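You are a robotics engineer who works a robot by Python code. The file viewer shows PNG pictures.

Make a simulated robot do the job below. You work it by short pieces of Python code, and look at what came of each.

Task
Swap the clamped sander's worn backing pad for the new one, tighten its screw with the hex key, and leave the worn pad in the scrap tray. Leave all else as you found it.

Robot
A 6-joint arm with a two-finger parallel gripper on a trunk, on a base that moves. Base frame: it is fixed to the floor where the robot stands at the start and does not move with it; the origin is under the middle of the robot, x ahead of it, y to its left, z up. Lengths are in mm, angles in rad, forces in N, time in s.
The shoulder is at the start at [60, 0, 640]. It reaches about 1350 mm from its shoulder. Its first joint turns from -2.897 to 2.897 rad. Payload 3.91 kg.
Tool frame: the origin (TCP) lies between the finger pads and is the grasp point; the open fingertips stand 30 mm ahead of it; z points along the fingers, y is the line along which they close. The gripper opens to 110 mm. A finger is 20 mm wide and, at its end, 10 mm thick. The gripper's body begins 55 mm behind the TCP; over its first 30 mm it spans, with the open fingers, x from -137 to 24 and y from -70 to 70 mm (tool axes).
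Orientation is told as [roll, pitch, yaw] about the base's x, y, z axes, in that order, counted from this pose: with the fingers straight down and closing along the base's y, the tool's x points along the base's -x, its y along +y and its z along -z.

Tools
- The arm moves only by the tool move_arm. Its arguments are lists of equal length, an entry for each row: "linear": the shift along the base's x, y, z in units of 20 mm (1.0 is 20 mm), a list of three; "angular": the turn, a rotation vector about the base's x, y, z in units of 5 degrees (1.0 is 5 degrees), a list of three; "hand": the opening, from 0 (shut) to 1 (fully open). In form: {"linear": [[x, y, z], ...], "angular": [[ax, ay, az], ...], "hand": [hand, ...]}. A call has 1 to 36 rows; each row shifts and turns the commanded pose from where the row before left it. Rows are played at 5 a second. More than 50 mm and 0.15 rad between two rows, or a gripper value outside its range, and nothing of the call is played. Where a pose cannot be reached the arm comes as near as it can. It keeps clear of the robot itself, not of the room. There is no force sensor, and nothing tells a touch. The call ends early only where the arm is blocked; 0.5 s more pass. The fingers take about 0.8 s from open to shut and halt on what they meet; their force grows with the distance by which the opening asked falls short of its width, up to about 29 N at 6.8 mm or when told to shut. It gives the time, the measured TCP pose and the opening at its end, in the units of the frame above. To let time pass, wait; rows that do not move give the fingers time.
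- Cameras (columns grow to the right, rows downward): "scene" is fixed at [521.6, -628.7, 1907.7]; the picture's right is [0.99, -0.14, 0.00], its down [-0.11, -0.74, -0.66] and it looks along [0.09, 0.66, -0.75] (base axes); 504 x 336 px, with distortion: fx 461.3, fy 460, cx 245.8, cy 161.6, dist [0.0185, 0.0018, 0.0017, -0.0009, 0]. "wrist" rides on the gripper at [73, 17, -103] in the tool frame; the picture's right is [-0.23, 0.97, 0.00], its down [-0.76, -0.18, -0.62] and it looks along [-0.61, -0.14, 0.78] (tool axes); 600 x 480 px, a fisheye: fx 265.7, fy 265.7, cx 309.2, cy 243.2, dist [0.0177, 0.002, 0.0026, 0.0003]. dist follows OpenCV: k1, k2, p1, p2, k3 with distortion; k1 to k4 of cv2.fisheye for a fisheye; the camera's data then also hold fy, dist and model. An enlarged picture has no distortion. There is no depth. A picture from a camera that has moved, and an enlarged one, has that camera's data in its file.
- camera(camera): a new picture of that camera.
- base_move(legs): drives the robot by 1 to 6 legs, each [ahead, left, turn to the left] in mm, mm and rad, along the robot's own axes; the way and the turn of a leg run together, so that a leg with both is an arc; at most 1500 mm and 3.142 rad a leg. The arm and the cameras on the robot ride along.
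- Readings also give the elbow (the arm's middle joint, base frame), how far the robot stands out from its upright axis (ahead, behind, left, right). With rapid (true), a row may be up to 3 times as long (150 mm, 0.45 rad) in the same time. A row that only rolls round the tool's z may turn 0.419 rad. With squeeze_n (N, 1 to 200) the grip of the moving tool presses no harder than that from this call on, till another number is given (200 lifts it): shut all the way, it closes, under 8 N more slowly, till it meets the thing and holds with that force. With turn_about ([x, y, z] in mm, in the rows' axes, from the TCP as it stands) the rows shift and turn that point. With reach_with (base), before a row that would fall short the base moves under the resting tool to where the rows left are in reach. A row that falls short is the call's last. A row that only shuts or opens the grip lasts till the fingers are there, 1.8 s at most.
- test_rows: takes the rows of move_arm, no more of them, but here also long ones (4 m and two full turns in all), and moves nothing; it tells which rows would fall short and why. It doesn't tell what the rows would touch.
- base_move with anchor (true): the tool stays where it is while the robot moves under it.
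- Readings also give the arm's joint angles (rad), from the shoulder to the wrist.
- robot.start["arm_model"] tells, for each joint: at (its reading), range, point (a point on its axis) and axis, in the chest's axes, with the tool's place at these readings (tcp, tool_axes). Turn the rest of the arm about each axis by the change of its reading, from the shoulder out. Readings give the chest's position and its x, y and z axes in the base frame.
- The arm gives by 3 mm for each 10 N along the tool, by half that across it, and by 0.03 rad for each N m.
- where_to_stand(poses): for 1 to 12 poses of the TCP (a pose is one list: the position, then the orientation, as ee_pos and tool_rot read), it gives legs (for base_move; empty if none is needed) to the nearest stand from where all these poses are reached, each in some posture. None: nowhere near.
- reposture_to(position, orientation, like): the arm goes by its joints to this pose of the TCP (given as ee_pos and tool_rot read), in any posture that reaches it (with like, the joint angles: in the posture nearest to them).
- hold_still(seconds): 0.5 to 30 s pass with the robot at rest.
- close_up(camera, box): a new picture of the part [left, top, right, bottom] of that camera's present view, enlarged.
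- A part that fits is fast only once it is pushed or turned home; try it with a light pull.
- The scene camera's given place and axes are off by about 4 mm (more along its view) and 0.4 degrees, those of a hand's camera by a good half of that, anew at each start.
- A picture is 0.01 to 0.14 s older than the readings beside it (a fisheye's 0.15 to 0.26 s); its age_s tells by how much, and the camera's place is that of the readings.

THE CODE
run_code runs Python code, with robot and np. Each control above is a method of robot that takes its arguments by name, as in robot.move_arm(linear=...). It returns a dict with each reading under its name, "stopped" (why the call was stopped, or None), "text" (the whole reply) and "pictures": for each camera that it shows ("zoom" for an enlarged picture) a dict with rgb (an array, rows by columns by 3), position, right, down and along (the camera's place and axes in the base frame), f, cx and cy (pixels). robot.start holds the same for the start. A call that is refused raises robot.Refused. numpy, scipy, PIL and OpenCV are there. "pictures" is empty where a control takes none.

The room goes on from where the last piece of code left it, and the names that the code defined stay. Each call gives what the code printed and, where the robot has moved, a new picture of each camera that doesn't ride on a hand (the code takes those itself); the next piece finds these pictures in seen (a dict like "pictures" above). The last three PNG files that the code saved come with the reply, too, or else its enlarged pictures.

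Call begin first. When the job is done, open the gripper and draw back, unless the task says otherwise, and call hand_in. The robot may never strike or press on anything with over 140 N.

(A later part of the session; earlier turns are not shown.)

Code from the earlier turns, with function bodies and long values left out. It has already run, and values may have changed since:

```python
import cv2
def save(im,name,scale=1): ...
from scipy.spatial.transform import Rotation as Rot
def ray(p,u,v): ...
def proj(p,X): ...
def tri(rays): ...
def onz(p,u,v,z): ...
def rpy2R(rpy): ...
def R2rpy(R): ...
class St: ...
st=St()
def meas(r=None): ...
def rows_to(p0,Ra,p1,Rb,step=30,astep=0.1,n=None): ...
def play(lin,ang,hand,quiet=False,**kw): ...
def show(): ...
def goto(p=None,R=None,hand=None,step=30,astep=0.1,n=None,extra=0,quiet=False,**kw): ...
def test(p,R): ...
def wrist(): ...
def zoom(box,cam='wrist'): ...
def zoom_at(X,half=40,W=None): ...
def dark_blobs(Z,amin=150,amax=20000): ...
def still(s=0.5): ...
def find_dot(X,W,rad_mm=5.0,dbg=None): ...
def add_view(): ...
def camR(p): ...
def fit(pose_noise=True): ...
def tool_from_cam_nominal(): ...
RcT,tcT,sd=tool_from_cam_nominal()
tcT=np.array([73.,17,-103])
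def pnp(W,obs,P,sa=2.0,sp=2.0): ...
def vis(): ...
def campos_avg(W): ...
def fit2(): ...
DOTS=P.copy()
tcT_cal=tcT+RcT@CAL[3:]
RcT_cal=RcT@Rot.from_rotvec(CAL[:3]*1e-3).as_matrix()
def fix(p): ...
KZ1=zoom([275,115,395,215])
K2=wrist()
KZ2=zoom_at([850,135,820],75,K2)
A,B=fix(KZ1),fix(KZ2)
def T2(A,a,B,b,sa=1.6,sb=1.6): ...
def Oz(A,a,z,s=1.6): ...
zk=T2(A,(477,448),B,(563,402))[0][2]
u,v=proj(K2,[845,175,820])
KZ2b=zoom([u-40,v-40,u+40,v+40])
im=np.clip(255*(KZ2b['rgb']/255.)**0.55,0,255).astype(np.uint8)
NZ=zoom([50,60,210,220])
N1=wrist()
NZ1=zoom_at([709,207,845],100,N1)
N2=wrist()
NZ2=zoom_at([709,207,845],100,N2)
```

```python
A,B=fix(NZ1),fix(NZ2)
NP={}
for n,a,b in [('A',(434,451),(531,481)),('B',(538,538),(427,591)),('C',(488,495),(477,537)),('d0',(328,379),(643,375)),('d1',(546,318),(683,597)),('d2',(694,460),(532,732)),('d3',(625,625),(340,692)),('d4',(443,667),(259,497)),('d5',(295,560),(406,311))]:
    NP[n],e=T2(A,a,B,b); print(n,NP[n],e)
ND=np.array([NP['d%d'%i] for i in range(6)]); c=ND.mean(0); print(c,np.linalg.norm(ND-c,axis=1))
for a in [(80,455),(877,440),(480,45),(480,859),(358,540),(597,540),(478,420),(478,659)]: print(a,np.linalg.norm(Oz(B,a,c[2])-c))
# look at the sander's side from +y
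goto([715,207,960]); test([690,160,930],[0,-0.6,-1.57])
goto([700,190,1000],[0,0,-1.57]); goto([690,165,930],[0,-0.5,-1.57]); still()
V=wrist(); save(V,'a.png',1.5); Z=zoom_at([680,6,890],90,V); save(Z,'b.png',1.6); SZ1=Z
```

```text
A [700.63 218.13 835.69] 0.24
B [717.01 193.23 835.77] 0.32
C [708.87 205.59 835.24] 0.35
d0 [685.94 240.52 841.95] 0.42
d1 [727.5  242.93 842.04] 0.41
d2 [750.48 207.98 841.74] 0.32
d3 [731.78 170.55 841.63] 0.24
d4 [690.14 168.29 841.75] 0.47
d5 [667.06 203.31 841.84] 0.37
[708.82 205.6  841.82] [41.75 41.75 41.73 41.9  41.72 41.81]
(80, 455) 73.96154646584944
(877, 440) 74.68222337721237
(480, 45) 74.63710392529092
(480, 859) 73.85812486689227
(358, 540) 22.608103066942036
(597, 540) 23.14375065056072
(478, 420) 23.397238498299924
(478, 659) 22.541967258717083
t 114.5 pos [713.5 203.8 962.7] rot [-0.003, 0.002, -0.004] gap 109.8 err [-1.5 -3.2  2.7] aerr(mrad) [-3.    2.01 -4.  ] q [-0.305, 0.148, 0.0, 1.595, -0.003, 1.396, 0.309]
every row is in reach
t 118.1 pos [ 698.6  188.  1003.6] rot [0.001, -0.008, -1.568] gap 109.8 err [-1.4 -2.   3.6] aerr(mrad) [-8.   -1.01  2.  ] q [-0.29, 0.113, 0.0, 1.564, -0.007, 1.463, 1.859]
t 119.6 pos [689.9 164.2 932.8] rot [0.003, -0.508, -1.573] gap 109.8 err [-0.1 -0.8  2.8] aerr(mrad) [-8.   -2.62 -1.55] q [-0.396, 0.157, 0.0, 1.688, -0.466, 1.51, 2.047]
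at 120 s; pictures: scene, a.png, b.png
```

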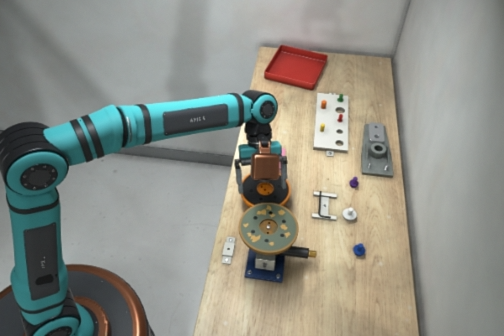

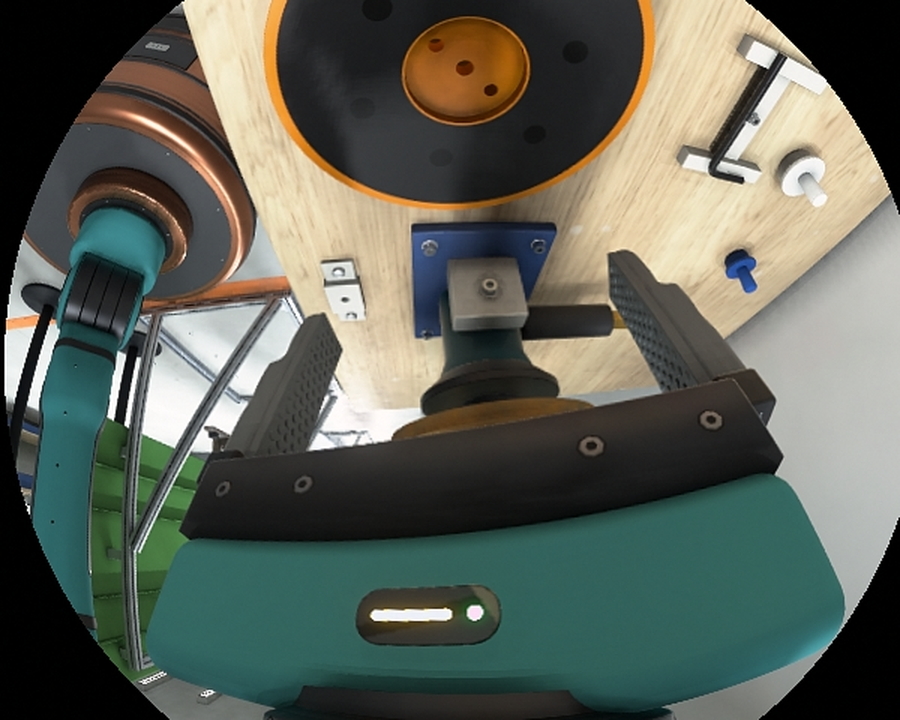

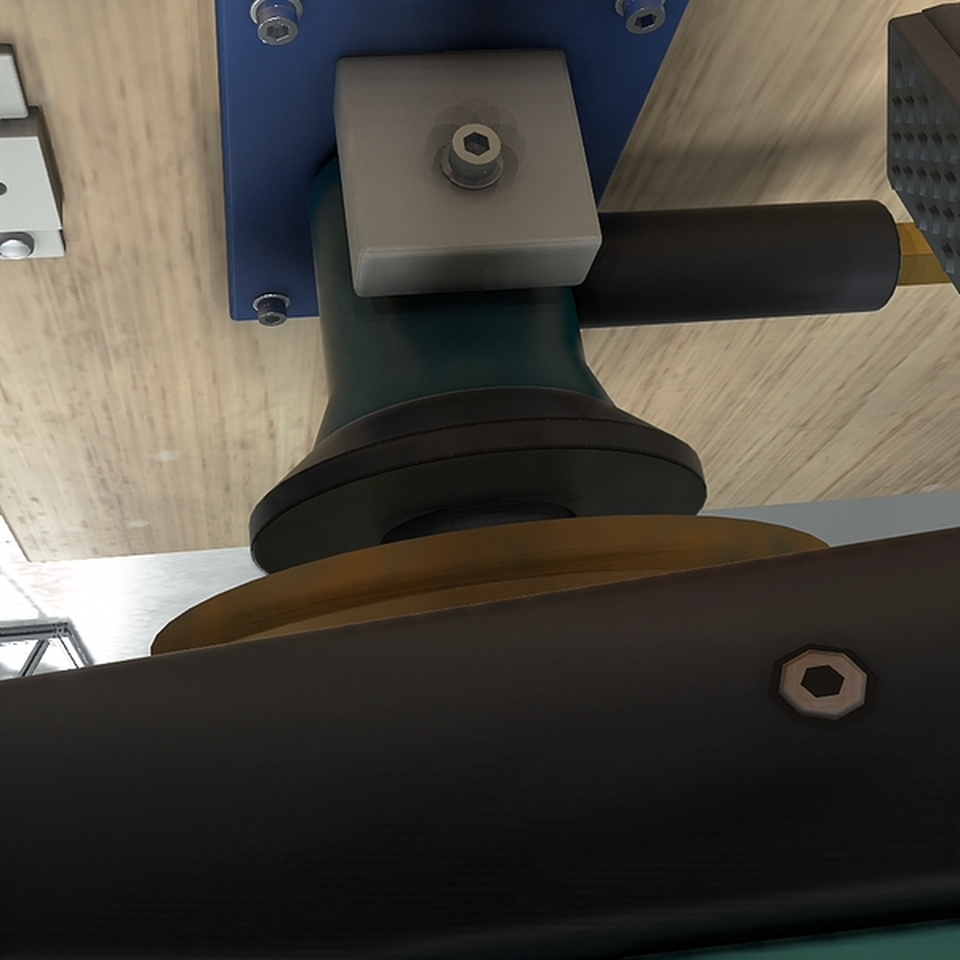

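```python
def visfix(W=None):
    """camera pose solved from pad dots; returns function that applies it to any picture taken at this rest"""
    W=W or wrist(); obs={}
    for i,X in enumerate(DOTS):
        o=find_dot(X,fix(W))
        if o is not None: obs[i]=o
    (oo,RR),e,c=pnp(W,obs,DOTS,1.5,1.0)
    print('visfix',list(obs),e,round(c,1))
    def ap(p):
        q=dict(p); q['position']=oo; q['right'],q['down'],q['along']=RR.T; return q
    ap.R=RR@RcT_cal.T; ap.p=oo-ap.R@tcT_cal
    return ap
goto([690,165,1020],[0,0,-1.57]); goto([680,20,1020]); goto([680,20,985]); still()
ap=visfix(); SA=ap(zoom_at([679.2,5.7,938],42)); save(SA,'a.png',1.6)
goto([720,10,985],[0,0,0]); still()
ap=visfix(); SB=ap(zoom_at([679.2,5.7,938],42)); save(SB,'b.png',1.6)
goto([640,6,990],[0,0,0]); still()
ap=visfix(); SC=ap(zoom_at([679.2,5.7,938],42)); save(SC,'c.png',1.6)
```

```text
t 121.7 pos [ 689.8  161.9 1024.1] rot [0.001, -0.002, -1.567] gap 109.8 err [-0.2 -3.1  4.1] aerr(mrad) [-2. -1.  3.] q [-0.253, 0.086, 0.0, 1.559, -0.002, 1.494, 1.822]
t 123.9 pos [ 678.    17.6 1022.6] rot [0.001, -0.002, -1.567] gap 109.8 err [-2.  -2.4  2.6] aerr(mrad) [-2. -1.  3.] q [-0.03, 0.031, 0.0, 1.627, -0.002, 1.48, 1.599]
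t 124.9 pos [677.   16.1 988.1] rot [0.001, -0.002, -1.567] gap 109.8 err [-3.  -3.9  3.1] aerr(mrad) [-2. -1.  3.] q [-0.028, 0.033, 0.0, 1.686, -0.002, 1.419, 1.597]
visfix [0, 1, 2, 3, 4, 5] [ 0.18  0.1  -0.41  0.21  0.23 -0.41] 2.5
t 129.0 pos [719.8   8.5 987.2] rot [0.004, 0.001, 0.0] gap 109.8 err [-0.2 -1.5  2.2] aerr(mrad) [ 4.  1. -0.] q [-0.012, 0.103, 0.0, 1.606, 0.003, 1.433, 0.012]
visfix [0, 1, 2, 3, 4, 5] [-0.   -0.28 -0.08 -0.9   0.4  -0.16] 6.6
t 130.6 pos [639.3   4.7 990.2] rot [0.003, 0.002, -0.003] gap 109.8 err [-0.7 -1.3  0.2] aerr(mrad) [ 3.  2. -3.] q [-0.007, -0.031, 0.0, 1.751, 0.003, 1.421, 0.01]
visfix [0, 1, 2, 3, 4, 5] [-0.98 -0.8   0.24  0.    0.09  0.2 ] 11.6
at 131 s; pictures: scene, a.png, b.png, c.png
```

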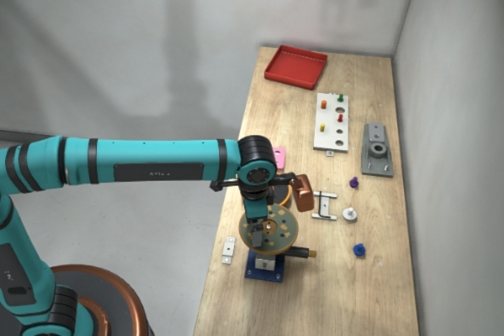

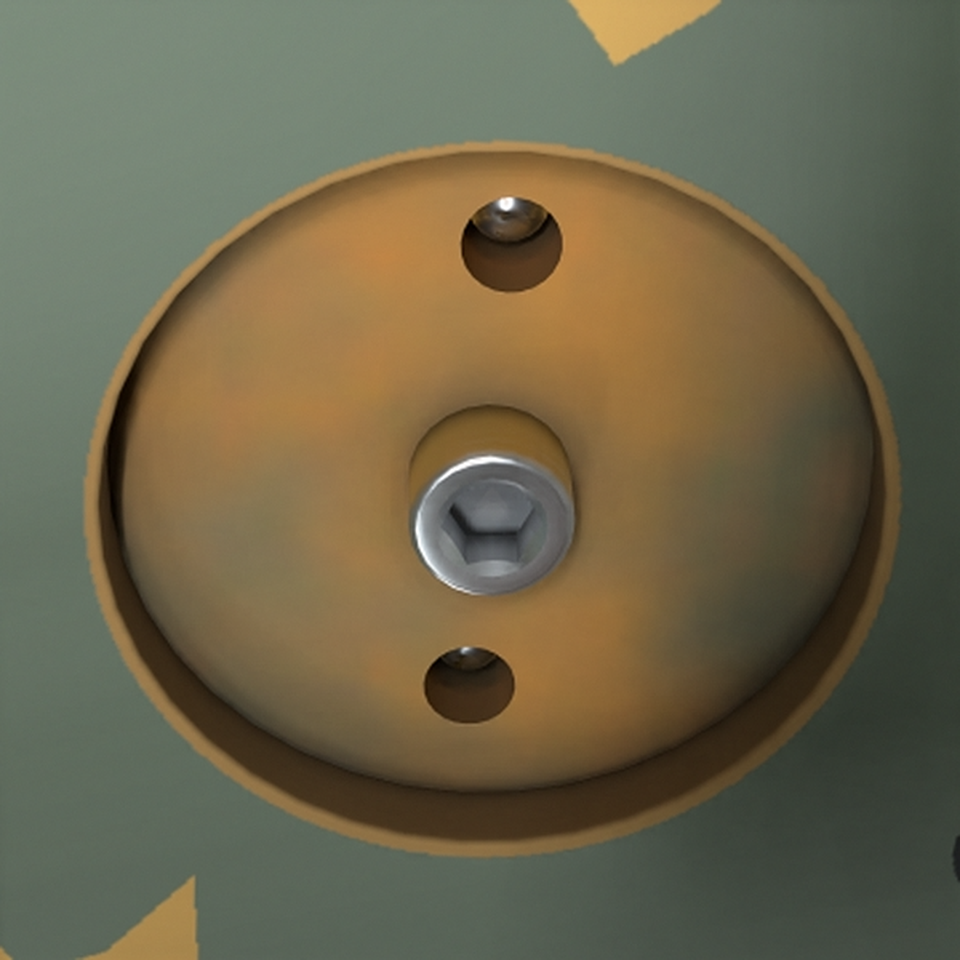

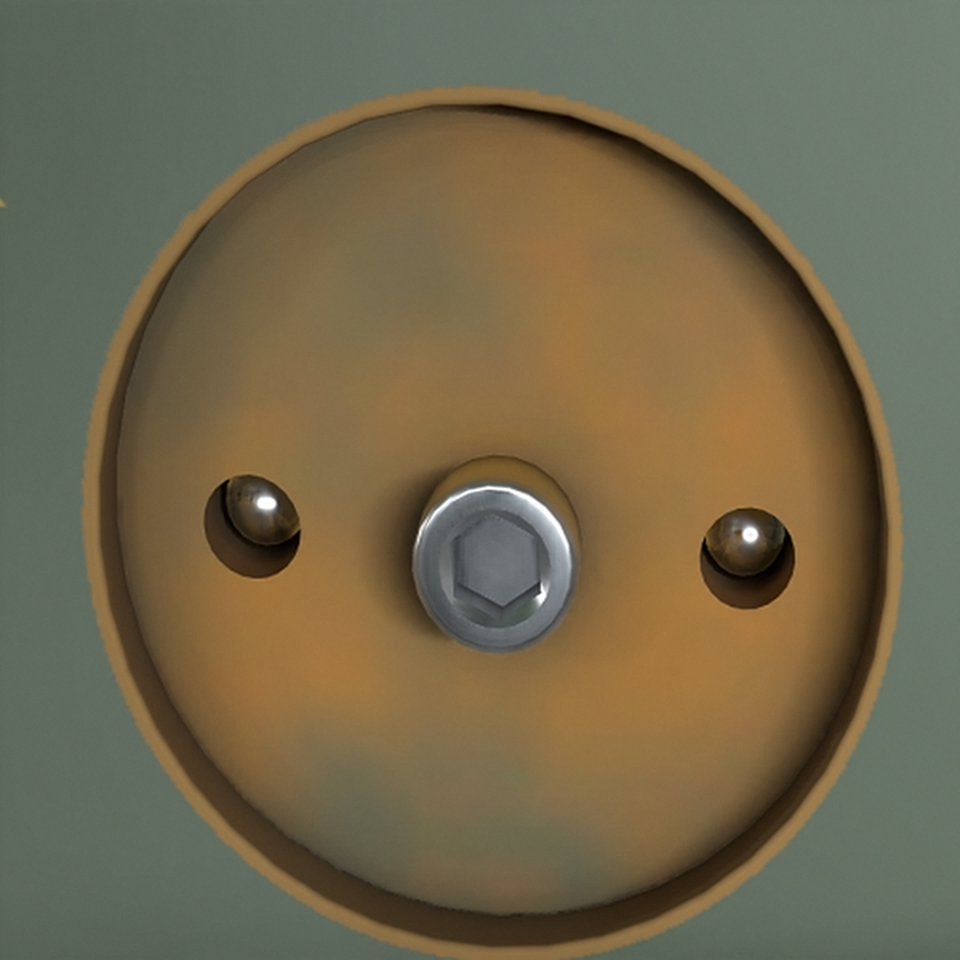

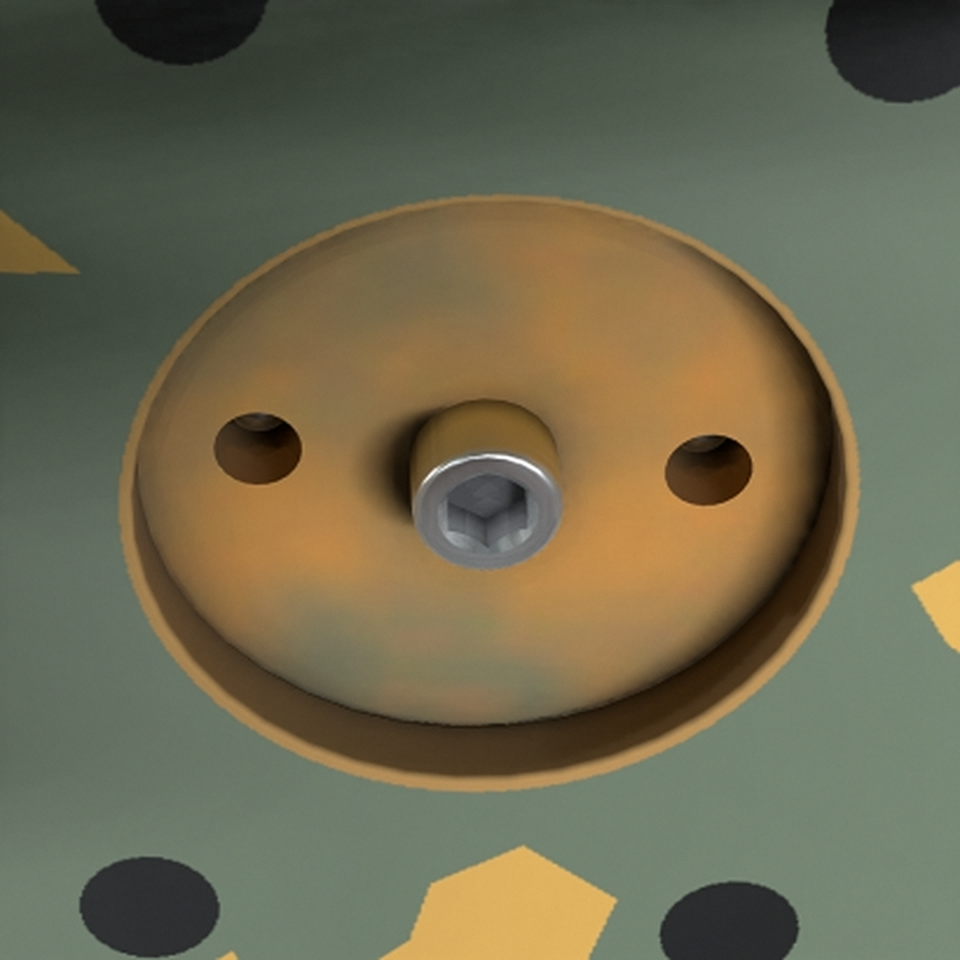

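```python
def px(a,s=1.6): return (a[0]+.5)/s-.5,(a[1]+.5)/s-.5
for n,pts in [('top',[(493,526),(495,569),(487,512)]),('pin+',[(512,244),(747,558),(708,470)]),('pin-',[(469,684),(252,526),(258,448)])]:
    print(n,tri([ray(Z,*px(a)) for Z,a in zip((SA,SB,SC),pts)]))
def rect(Z,c,half,res=0.02,e1=(1,0,0),e2=(0,1,0),grid=1.0,gamma=1.0):
    """view of the plane through c: right = e1, up = e2"""
    n=int(2*half/res); a=(np.arange(n)-n/2+.5)*res
    X=np.array(c,float)+a[None,:,None]*np.array(e1,float)+(-a)[:,None,None]*np.array(e2,float)
    uv=proj(Z,X.reshape(-1,3)).reshape(n,n,2).astype(np.float32)
    im=cv2.remap(Z['rgb'],uv[...,0],uv[...,1],cv2.INTER_CUBIC)
    if gamma!=1: im=(255*(im/255.)**gamma).astype(np.uint8)
    if grid:
        for k in np.arange(-int(half/grid),int(half/grid)+1)*grid:
            q=int(n/2+k/res); L=14 if k==0 else 6
            cv2.line(im,(q,0),(q,L),(255,0,0),1); cv2.line(im,(0,q),(L,q),(255,0,0),1)
        cv2.drawMarker(im,(n//2,n//2),(255,0,0),cv2.MARKER_CROSS,10,1)
    return im
save(np.hstack([rect(Z,[679.25,5.67,941.3],6.5,0.025) for Z in (SA,SB,SC)]),'a.png')
save(np.hstack([rect(Z,[679.25,5.67,937.8],6.5,0.025) for Z in (SA,SB,SC)]),'b.png')
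```

```text
top (array([679.31,   5.63, 941.07]), [0.020214385370219235, 0.03925285491100182, 0.032577204441504345])
pin+ (array([683.59,  20.  , 935.24]), [0.03223703905816255, 0.008651216467044762, 0.03714595783157684])
pin- (array([674.92,  -8.63, 935.2 ]), [0.039149837862010345, 0.02231790066267547, 0.017356910763726068])
at 131 s; pictures: a.png, b.png
```

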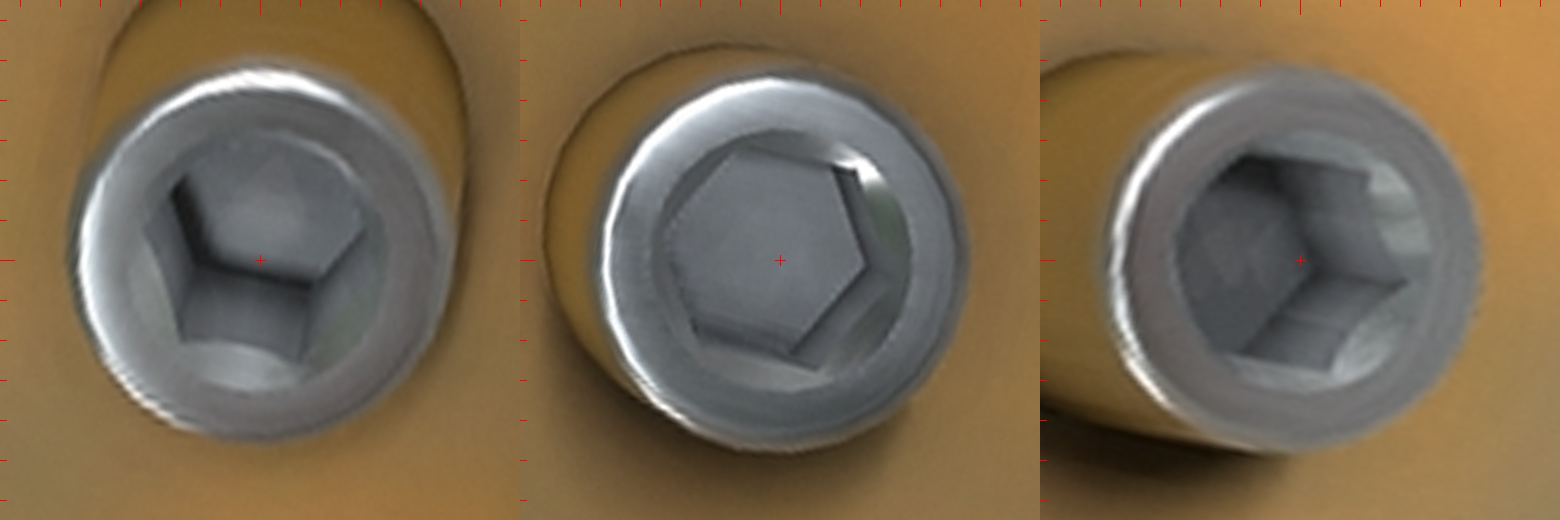

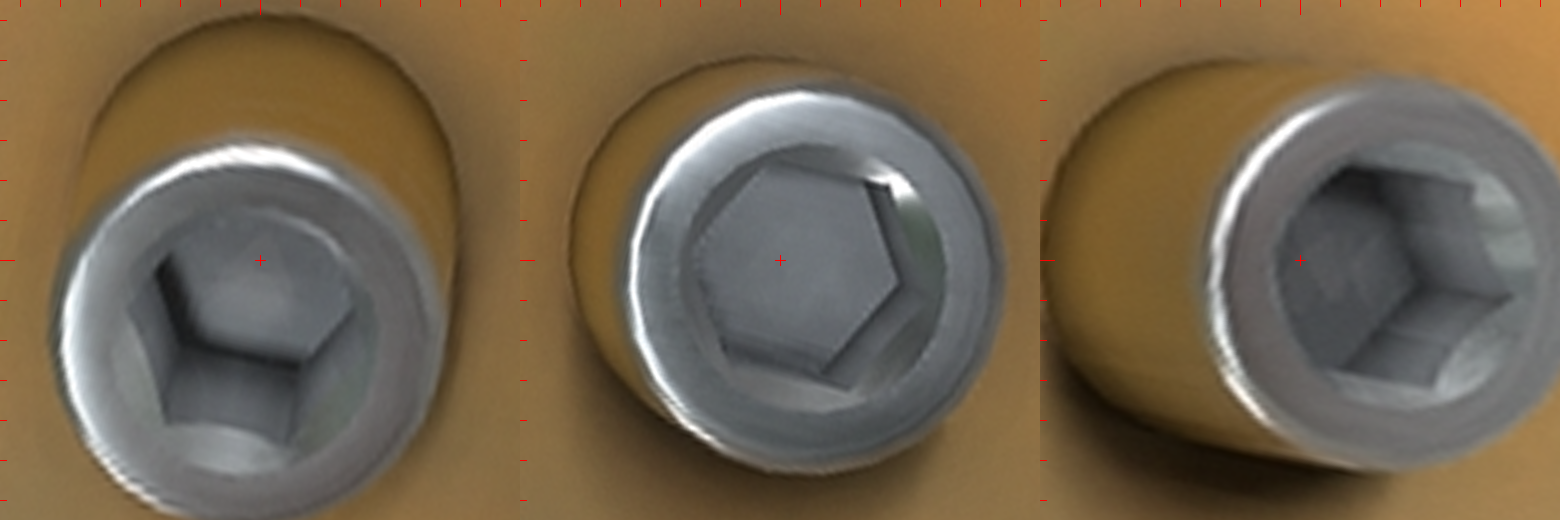

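```python
SCREW=np.array([679.3,5.65,941.1]); PINP=np.array([683.59,20.0,935.2]); PINM=np.array([674.92,-8.63,935.2])
def toolcam(p):
    q=dict(p); q['position']=tcT_cal; q['right'],q['down'],q['along']=RcT_cal.T; return q
def draw(Z,segs,col=(255,0,0),s=1.6,im=None,gamma=1.0):
    if im is None:
        im=cv2.resize(Z['rgb'],None,fx=s,fy=s,interpolation=cv2.INTER_CUBIC)
        if gamma!=1: im=(255*(im/255.)**gamma).astype(np.uint8)
    for L in segs:
        uv=(np.atleast_2d(proj(Z,L))+.5)*s-.5
        cv2.polylines(im,[np.round(uv*16).astype(np.int32)],False,col,1,cv2.LINE_AA,4)
    return im
def fingers(g):
    return [[(10,sg*g/2,10),(10,sg*g/2,30),(-10,sg*g/2,30),(-10,sg*g/2,10)] for sg in (1,-1)]+[[(10,sg*g/2,30),(10,sg*(g/2+10),30)] for sg in (1,-1)]
goto([680,6,1050],hand=14/110,extra=4); still()
W=wrist(); u,v=proj(toolcam(W),[0,0,22]); Z=toolcam(zoom([u-45,v-45,u+45,v+45])); g=st.last['finger_gap']; print(g)
save(draw(Z,fingers(g),gamma=0.6),'a.png'); save(W,'b.png',1.5)
Zv=np.array([0,0,1.])
KU=np.array([0.279,0.960,0]); KU/=np.linalg.norm(KU); KV=np.cross(KU,Zv); KC=np.array([851.5,105.6,813.2])
def R_pick(tilt):
    z=np.sin(tilt)*KV-np.cos(tilt)*Zv; x=-KU; return np.stack([x,np.cross(z,x),z],1)
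def R_use(az):
    u=np.array([np.cos(az),np.sin(az),0]); t=np.cross(Zv,u); z=-0.5*Zv+np.sqrt(.75)*t; x=-u; return np.stack([x,np.cross(z,x),z],1)
Rp=R_pick(np.radians(29)); Pp=KC+62*KU-26*Rp[:,2]; print(Pp,R2rpy(Rp)); test(Pp,Rp)
TIP=np.array([62,-32.3*np.sqrt(.75),26+32.3*.5])
for az in (-190.5,-160,-130.5,-100,-70.5,-40,-10.5,20,50):
    R=R_use(np.radians(az)); p=SCREW-R@TIP; print(az,p,R2rpy(R),end=' '); test(p,R)
```

```text
t 132.5 pos [ 679.2    5.5 1052.9] rot [0.003, 0.001, -0.003] gap 14.7 err [-0.8 -0.5  2.9] aerr(mrad) [ 3.  1. -3.] q [-0.009, 0.035, 0.0, 1.566, 0.003, 1.539, 0.01]
14.7
[856.7  168.65 835.94] [-0.51  0.    1.29]
every row is in reach
-190.5 [622.44  39.09 986.4 ] [1.05 0.   2.96] would fall short: row 5, 6, 7, 8 (row 5: joint 5 at its end (1 is at the shoulder); short by 4.0 mm and 0.157 rad; another posture of the arm reaches the last pose; with reach_with the robot looks for a place from which the rows are in reach)
-160 [613.34   5.6  986.4 ] [ 1.05  0.   -2.79] would fall short: row 9, 10 (row 9: joint 6 at its end (1 is at the shoulder); short by 6.0 mm and 0.14 rad; another posture of the arm reaches the last pose; with reach_with the robot looks for a place from which the rows are in reach)
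-130.5 [621.91 -26.87 986.4 ] [ 1.05  0.   -2.28] would fall short: row 10 (row 10: joint 6 at its end (1 is at the shoulder); short by 4.0 mm and 0.07 rad; another posture of the arm reaches the last pose; with reach_with the robot looks for a place from which the rows are in reach)
-100 [646.36 -51.5  986.4 ] [ 1.05  0.   -1.75] every row is in reach
-70.5 [678.77 -60.31 986.4 ] [ 1.05 -0.   -1.23] every row is in reach
-40 [712.32 -51.45 986.4 ] [ 1.05  0.   -0.7 ] every row is in reach
-10.5 [736.16 -27.79 986.4 ] [ 1.05  0.   -0.18] every row is in reach
20 [745.26   5.7  986.4 ] [1.05 0.   0.35] every row is in reach
50 [736.4   38.67 986.4 ] [1.05 0.   0.87] would fall short: row 9, 10 (row 9: joint 5 at its end (1 is at the shoulder); short by 8.0 mm and 0.122 rad; no clear posture reaches the last pose from here; it does with the base 141.0 mm ahead and -141.0 to the left; it does with the tool turned by [0.105, -0.087, -0.227] rad about the base axes; with reach_with the robot looks for a place from which the rows are in reach)
at 133 s; pictures: scene, a.png, b.png
```

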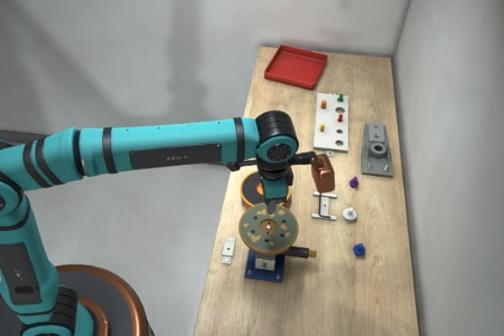

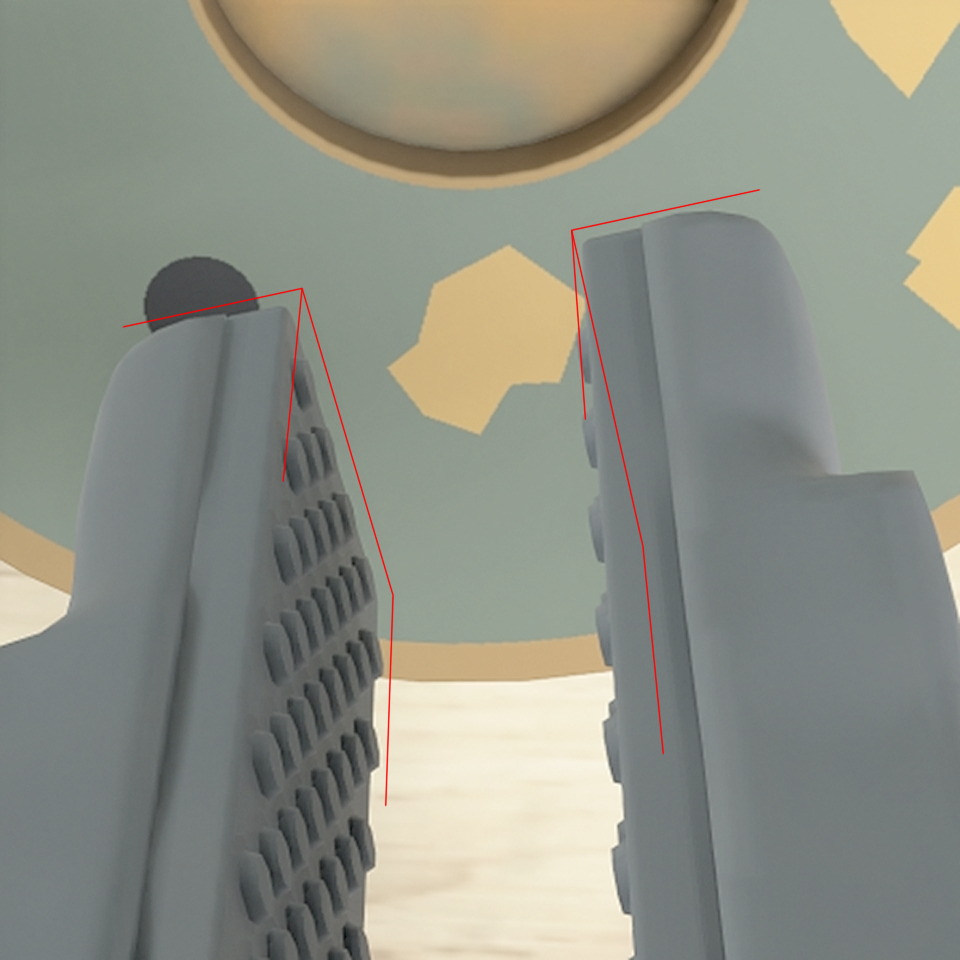

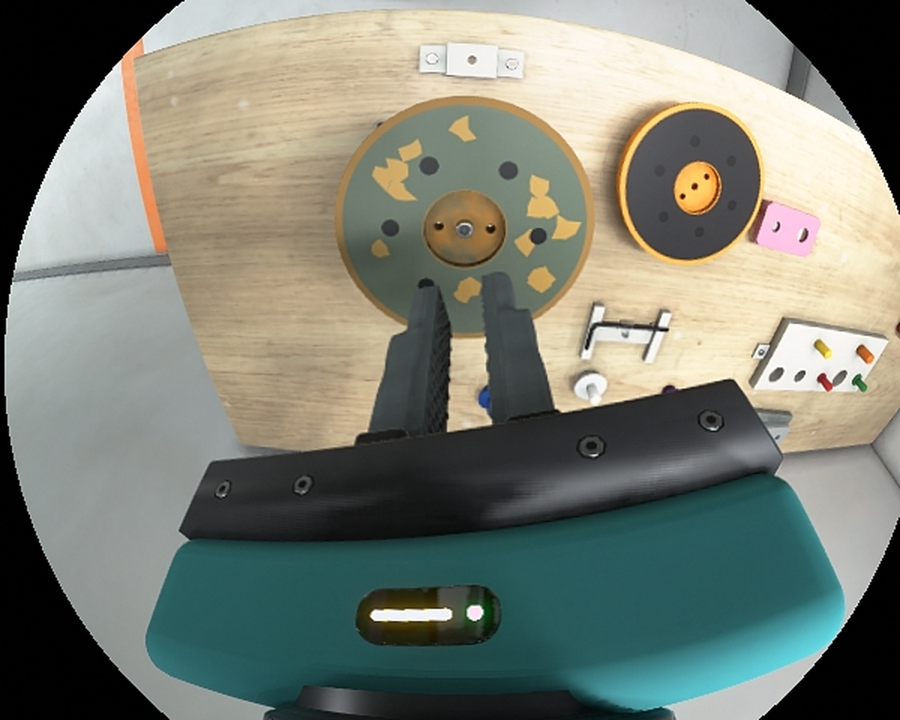

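```python
def est(W=None):
    W=W or wrist(); Rt=camR(W)@RcT.T
    return campos_avg(W)-Rt@tcT,Rt
def settle(p,R=None,n=1,wait=0.5):
    """correct the command so that the estimated true pose is p,R"""
    for _ in range(n):
        pe,Re=est(); dp=np.array(p,float)-pe
        Rn=st.R if R is None else R@Re.T@st.R
        goto(st.p+dp,Rn,quiet=True); still(wait)
    pe,Re=est(); print('settled',pe-p, None if R is None else 1000*Rot.from_matrix(Re@R.T).as_rotvec())
def keymodel(C,u,v,L=91.6,S=32.3):
    n=np.cross(v,u); segs=[]; rc=2.887
    for k in range(6):
        a=k*np.pi/3; i,j=rc*np.cos(a),rc*np.sin(a)
        segs.append([C+u*10+v*i+n*j,C+u*L+v*i+n*j]); segs.append([C+v*10+u*i+n*j,C+v*S+u*i+n*j])
    ang=np.arange(7)*np.pi/3
    segs.append([C+u*L+rc*(v*np.cos(a)+n*np.sin(a)) for a in ang]); segs.append([C+v*S+rc*(u*np.cos(a)+n*np.sin(a)) for a in ang])
    return segs
goto([800,180,1020],[0,0,1.29],hand=12/110); goto(Pp-120*Rp[:,2],Rp); goto(Pp-35*Rp[:,2],step=20); still()
settle(Pp-35*Rp[:,2],Rp)
W=wrist(); save(W,'a.png',1.5); Z=fix(zoom_at(KC+40*KU,75,W))
pe,Re=est(W)
im=draw(Z,keymodel(KC,KU,KV),gamma=0.6); g=st.last['finger_gap']
im=draw(Z,[[Pp+Rp@np.array(q) for q in L] for L in fingers(g)],col=(0,0,255),im=im); save(im,'b.png')
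save(zoom([260,130,380,240],'scene'),'c.png',1.6)
```

```text
t 136.3 pos [ 800.2  180.7 1020.2] rot [0.0, 0.0, 1.289] gap 11.5 err [0.2 0.7 0.2] aerr(mrad) [ 0. -0. -1.] q [-0.241, 0.281, 0.0, 1.312, 0.002, 1.545, -1.051]
t 138.7 pos [798.8 183.8 944.5] rot [-0.509, -0.004, 1.291] gap 11.5 err [-2.03 -1.09  3.61] aerr(mrad) [ 3.05 -3.85  3.03] q [-0.318, 0.145, 0.0, 1.682, -0.351, 0.909, -0.813]
t 140.3 pos [838.6 170.9 869.2] rot [-0.506, 0.001, 1.291] gap 11.5 err [-1.8  -2.49  2.65] aerr(mrad) [-0.92  0.42  3.04] q [-0.283, 0.23, 0.0, 1.709, -0.368, 0.796, -0.803]
settled [-0.59  0.89  0.  ] [0.35 0.79 3.83]
at 142 s; pictures: scene, a.png, b.png, c.png
```

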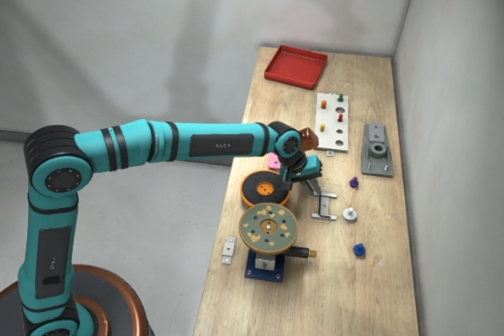

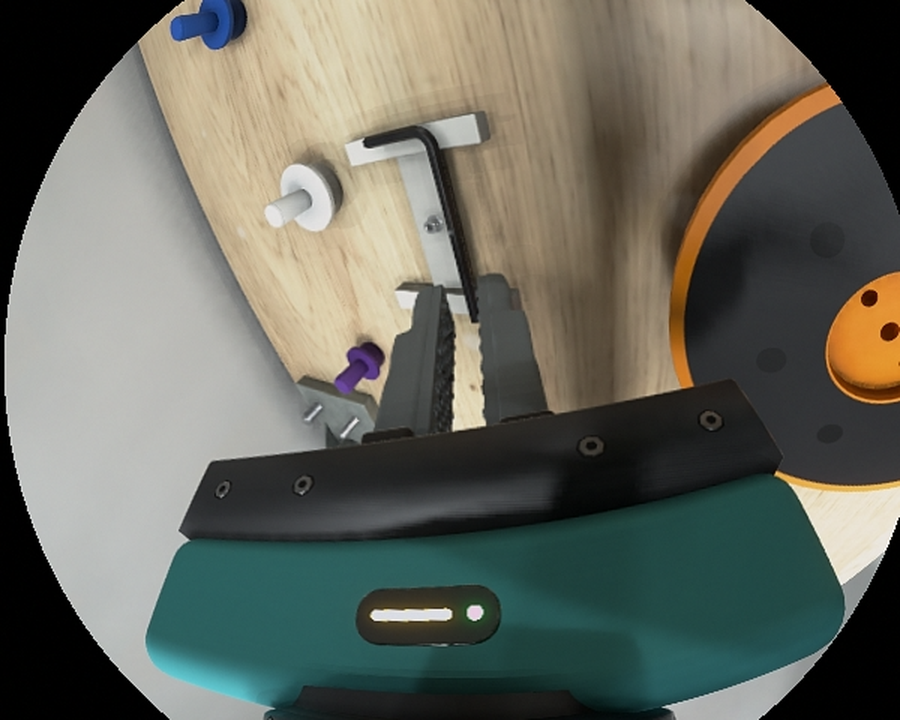

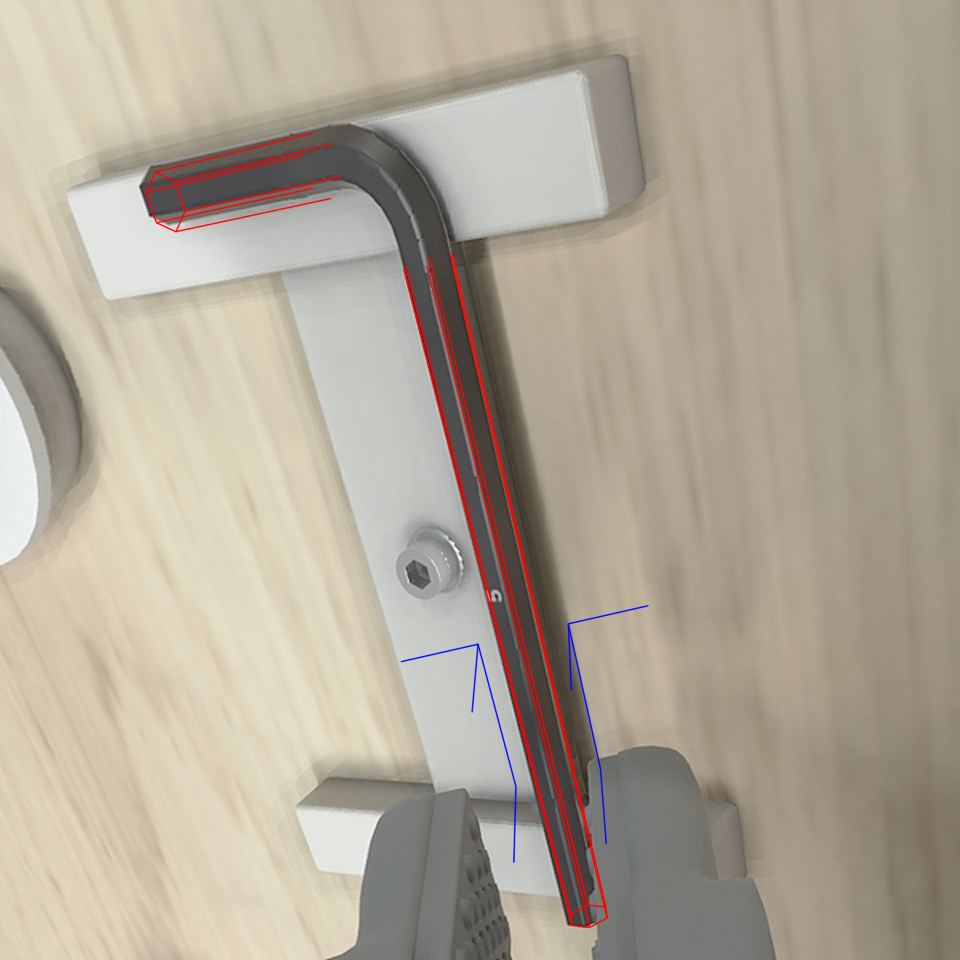

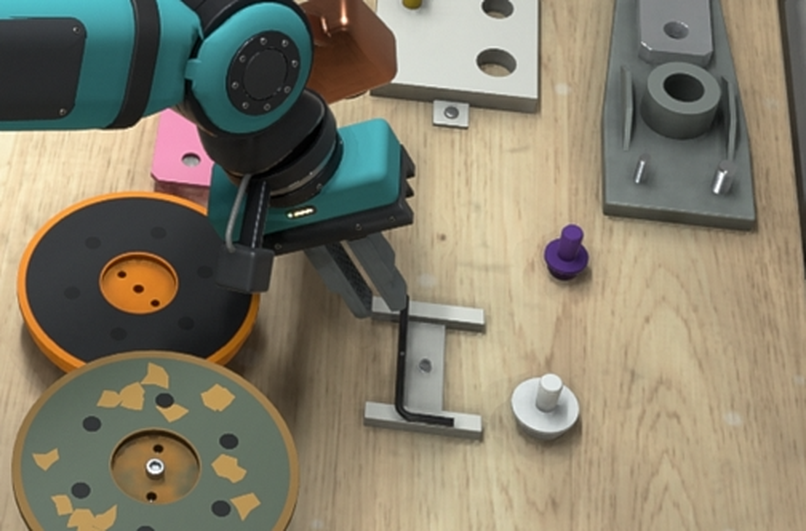

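```python
goto(st.p+27*Rp[:,2],step=8); still()
W=wrist(); pe,Re=est(W); print(Rp.T@(pe-Pp))
Z=fix(zoom_at(KC+45*KU,75,W)); im=draw(Z,keymodel(KC,KU,KV),gamma=0.6); save(im,'b.png')
save(zoom([265,150,350,215],'scene'),'c.png',1.8); save(W,'a.png',1.5)
```

```text
t 143.2 pos [850.9 172.  843. ] rot [-0.506, -0.001, 1.291] gap 11.5 err [-3.32 -0.36  3.67] aerr(mrad) [ 1.77 -0.36  4.92] q [-0.279, 0.264, 0.0, 1.717, -0.382, 0.754, -0.785]
[-1.49  2.5  -9.01]
at 144 s; pictures: scene, b.png, c.png, a.png
```

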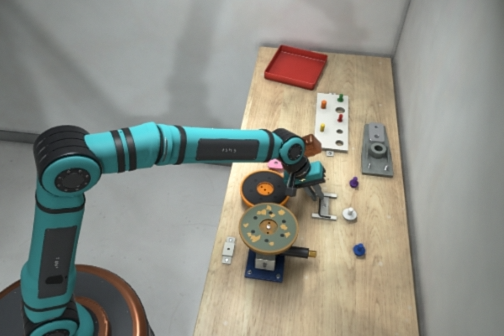

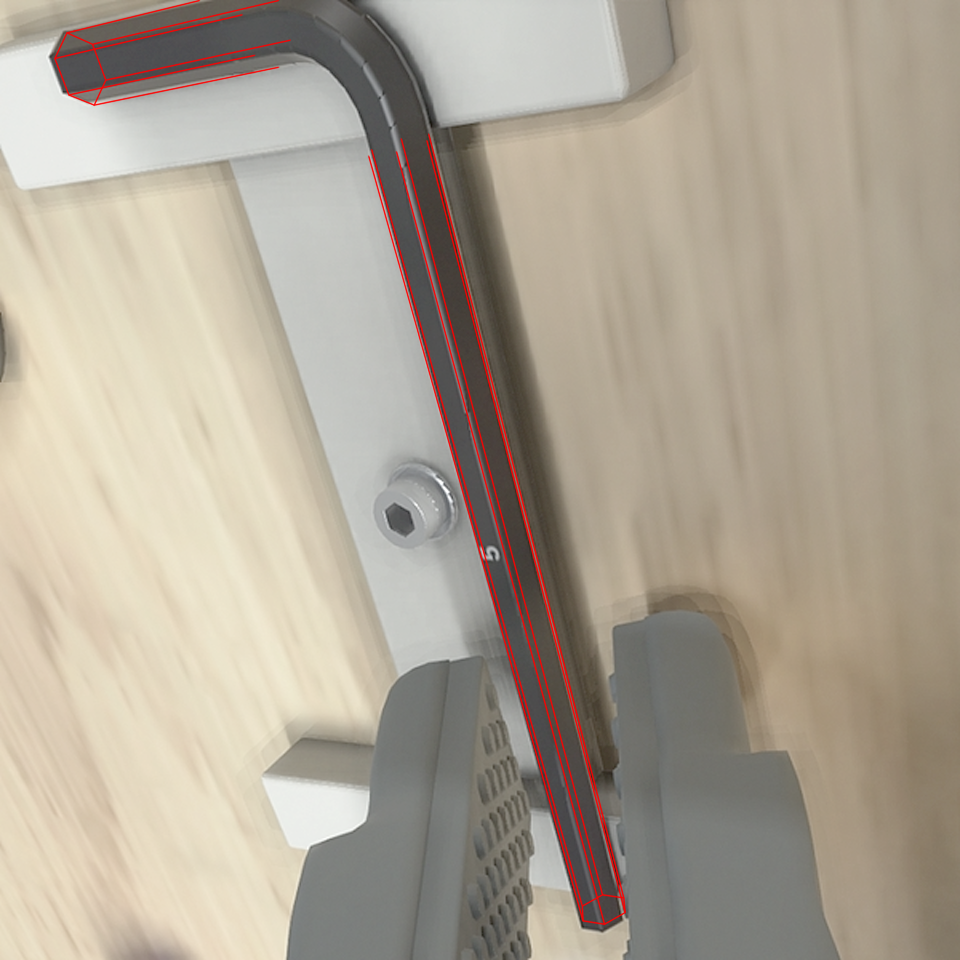

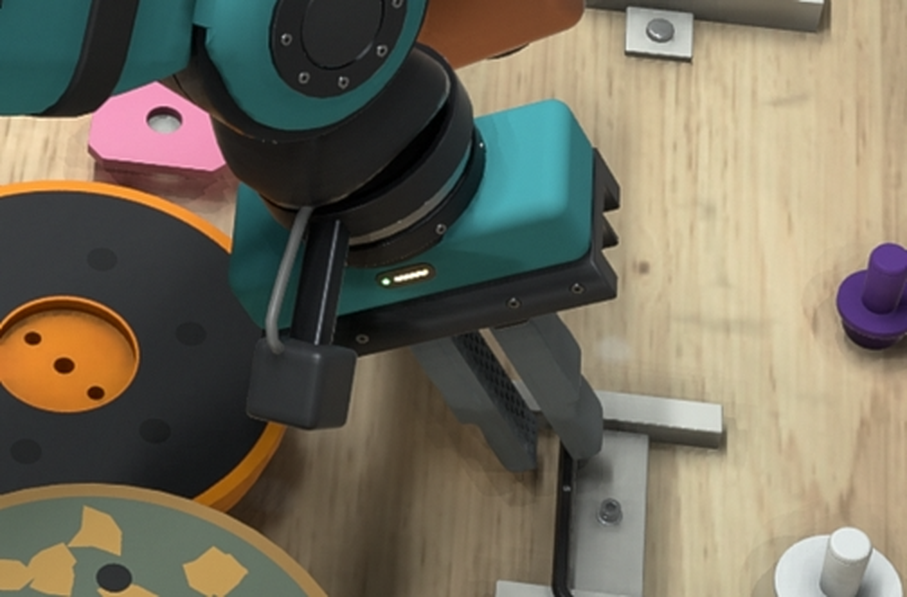

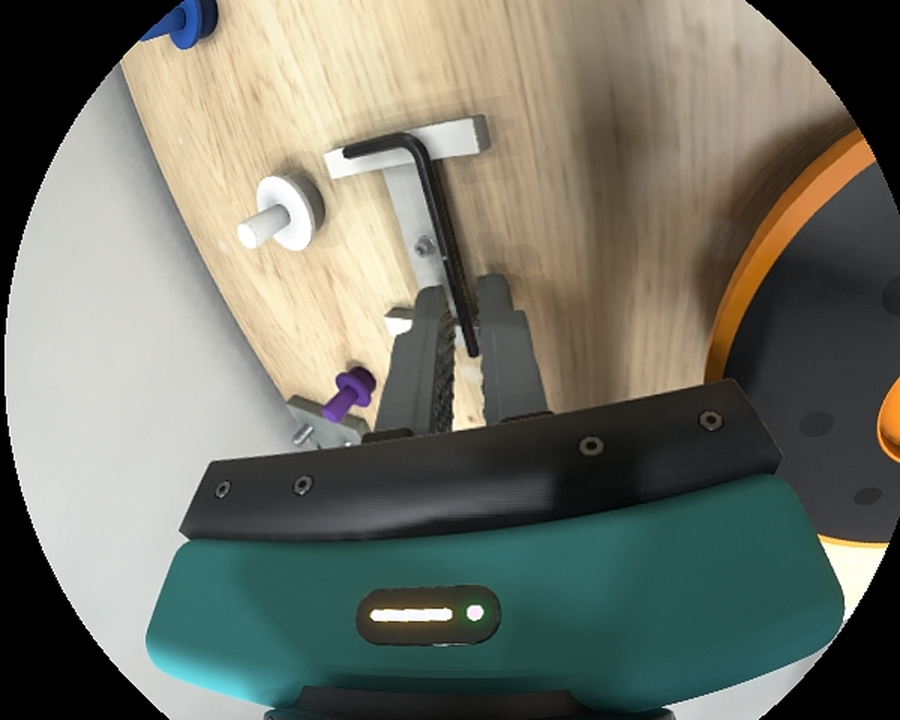

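```python
goto(st.p+Rp@np.array([1.3,-2.1,2]),step=8,quiet=True); goto(st.p+Rp@np.array([0,0,7]),step=3); still()
W=wrist(); pe,Re=est(W); print(Rp.T@(pe-Pp))
Z=fix(zoom_at(KC+45*KU,75,W)); im=draw(Z,keymodel(KC,KU,KV),gamma=0.6); save(im,'b.png')
save(zoom([265,150,350,215],'scene'),'c.png',1.8)
```

```text
t 145.4 pos [856.8 168.7 833.9] rot [-0.506, -0.001, 1.291] gap 11.4 err [-3.01 -0.68  1.42] aerr(mrad) [ 1.77 -0.36  4.92] q [-0.272, 0.276, 0.0, 1.714, -0.382, 0.744, -0.789]
[0.17 0.78 2.26]
at 146 s; pictures: scene, b.png, c.png
```

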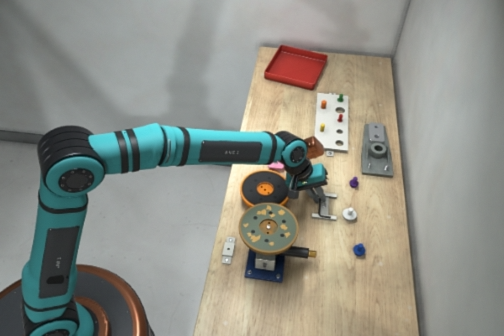

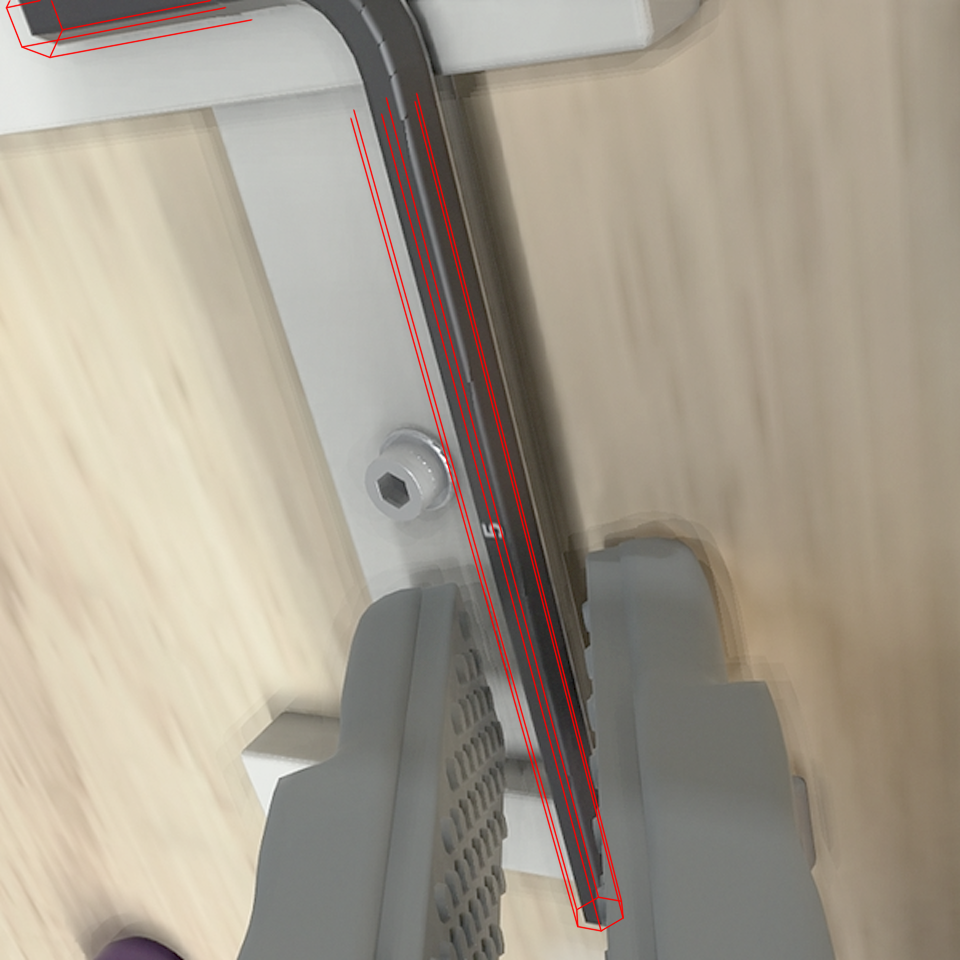

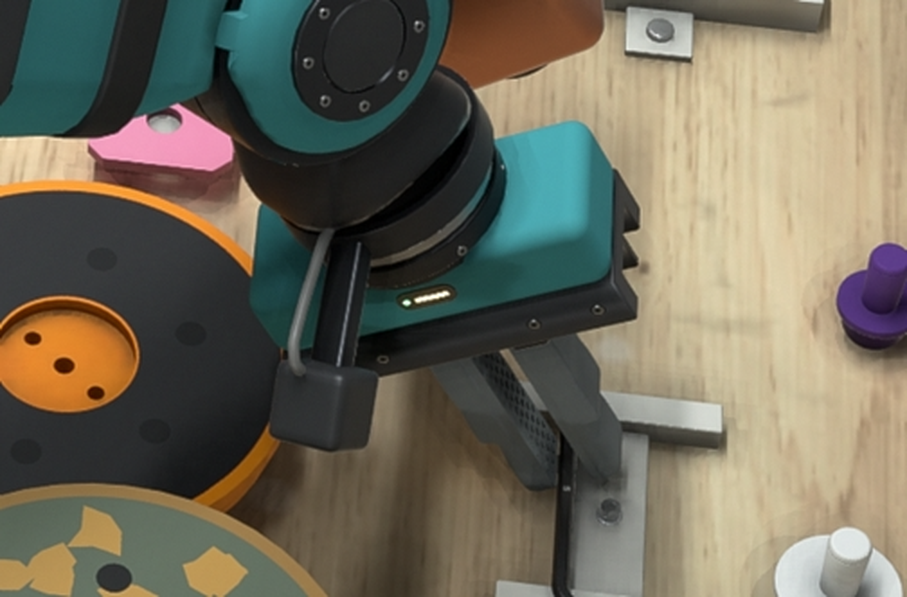

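```python
Ppick_cmd=st.p.copy(); Rpick_cmd=st.R.copy()
goto(hand=0,extra=3); still()
W=wrist(); pe,Re=est(W); print(Rp.T@(pe-Pp))
def keyT(x=62,z=26,roll=0,y=0,pitch=0,yaw=0):
    """key model in tool frame: corner, u, v"""
    M=Rot.from_euler('xyz',np.radians([roll,pitch,yaw])).as_matrix()
    u=M@np.array([-1.,0,0]); v=M@np.array([0,-np.sqrt(.75),.5]); return np.array([0,y,z])-x*u,u,v
u,v=proj(toolcam(W),[38,-8,28]); KT0=toolcam(zoom([u-80,v-80,u+80,v+80]))
save(draw(KT0,keymodel(*keyT()),gamma=0.6),'b.png')
```

```text
t 147.1 pos [856.4 168.5 833.7] rot [-0.506, -0.001, 1.292] gap 3.9 err [-3.41 -0.88  1.22] aerr(mrad) [ 1.77 -0.36  5.92] q [-0.272, 0.276, 0.0, 1.716, -0.384, 0.742, -0.787]
[0.45 1.06 2.2 ]
at 148 s; pictures: scene, b.png
```

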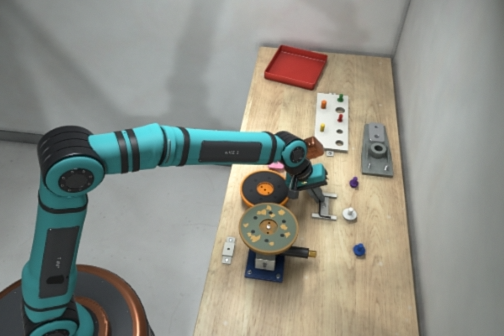

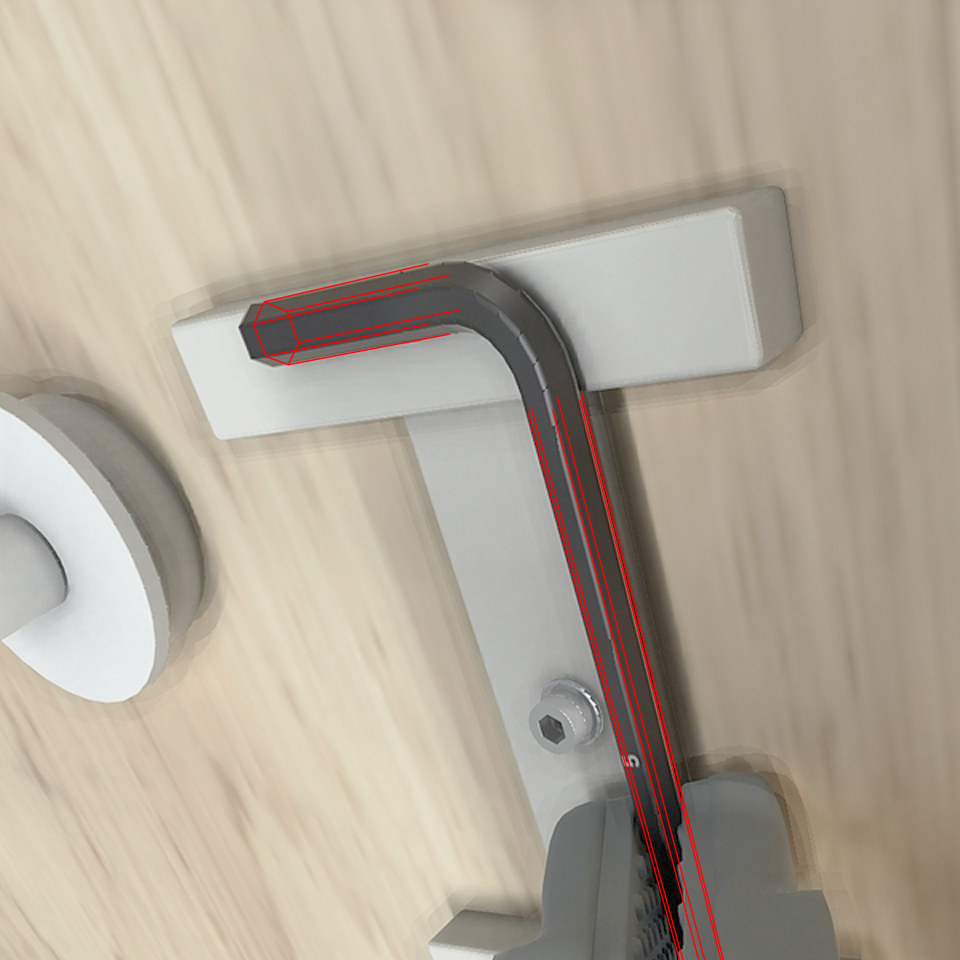

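```python
goto(st.p+[0,0,15],step=5,quiet=True); goto(st.p+[0,0,100],step=20); still()
W=wrist()
u,v=proj(toolcam(W),[45,-10,28]); KT1=toolcam(zoom([u-65,v-65,u+65,v+65]))
save(draw(KT1,keymodel(*keyT()),gamma=0.6),'b.png'); save(draw(KT1,[],gamma=0.5),'a.png')
```

```text
t 150.1 pos [856.5 168.2 951.2] rot [-0.506, -0.001, 1.292] gap 3.9 err [-3.31 -1.18  3.72] aerr(mrad) [ 1.77 -0.36  5.92] q [-0.274, 0.229, 0.0, 1.562, -0.321, 0.934, -0.88]
at 151 s; pictures: scene, b.png, a.png
```

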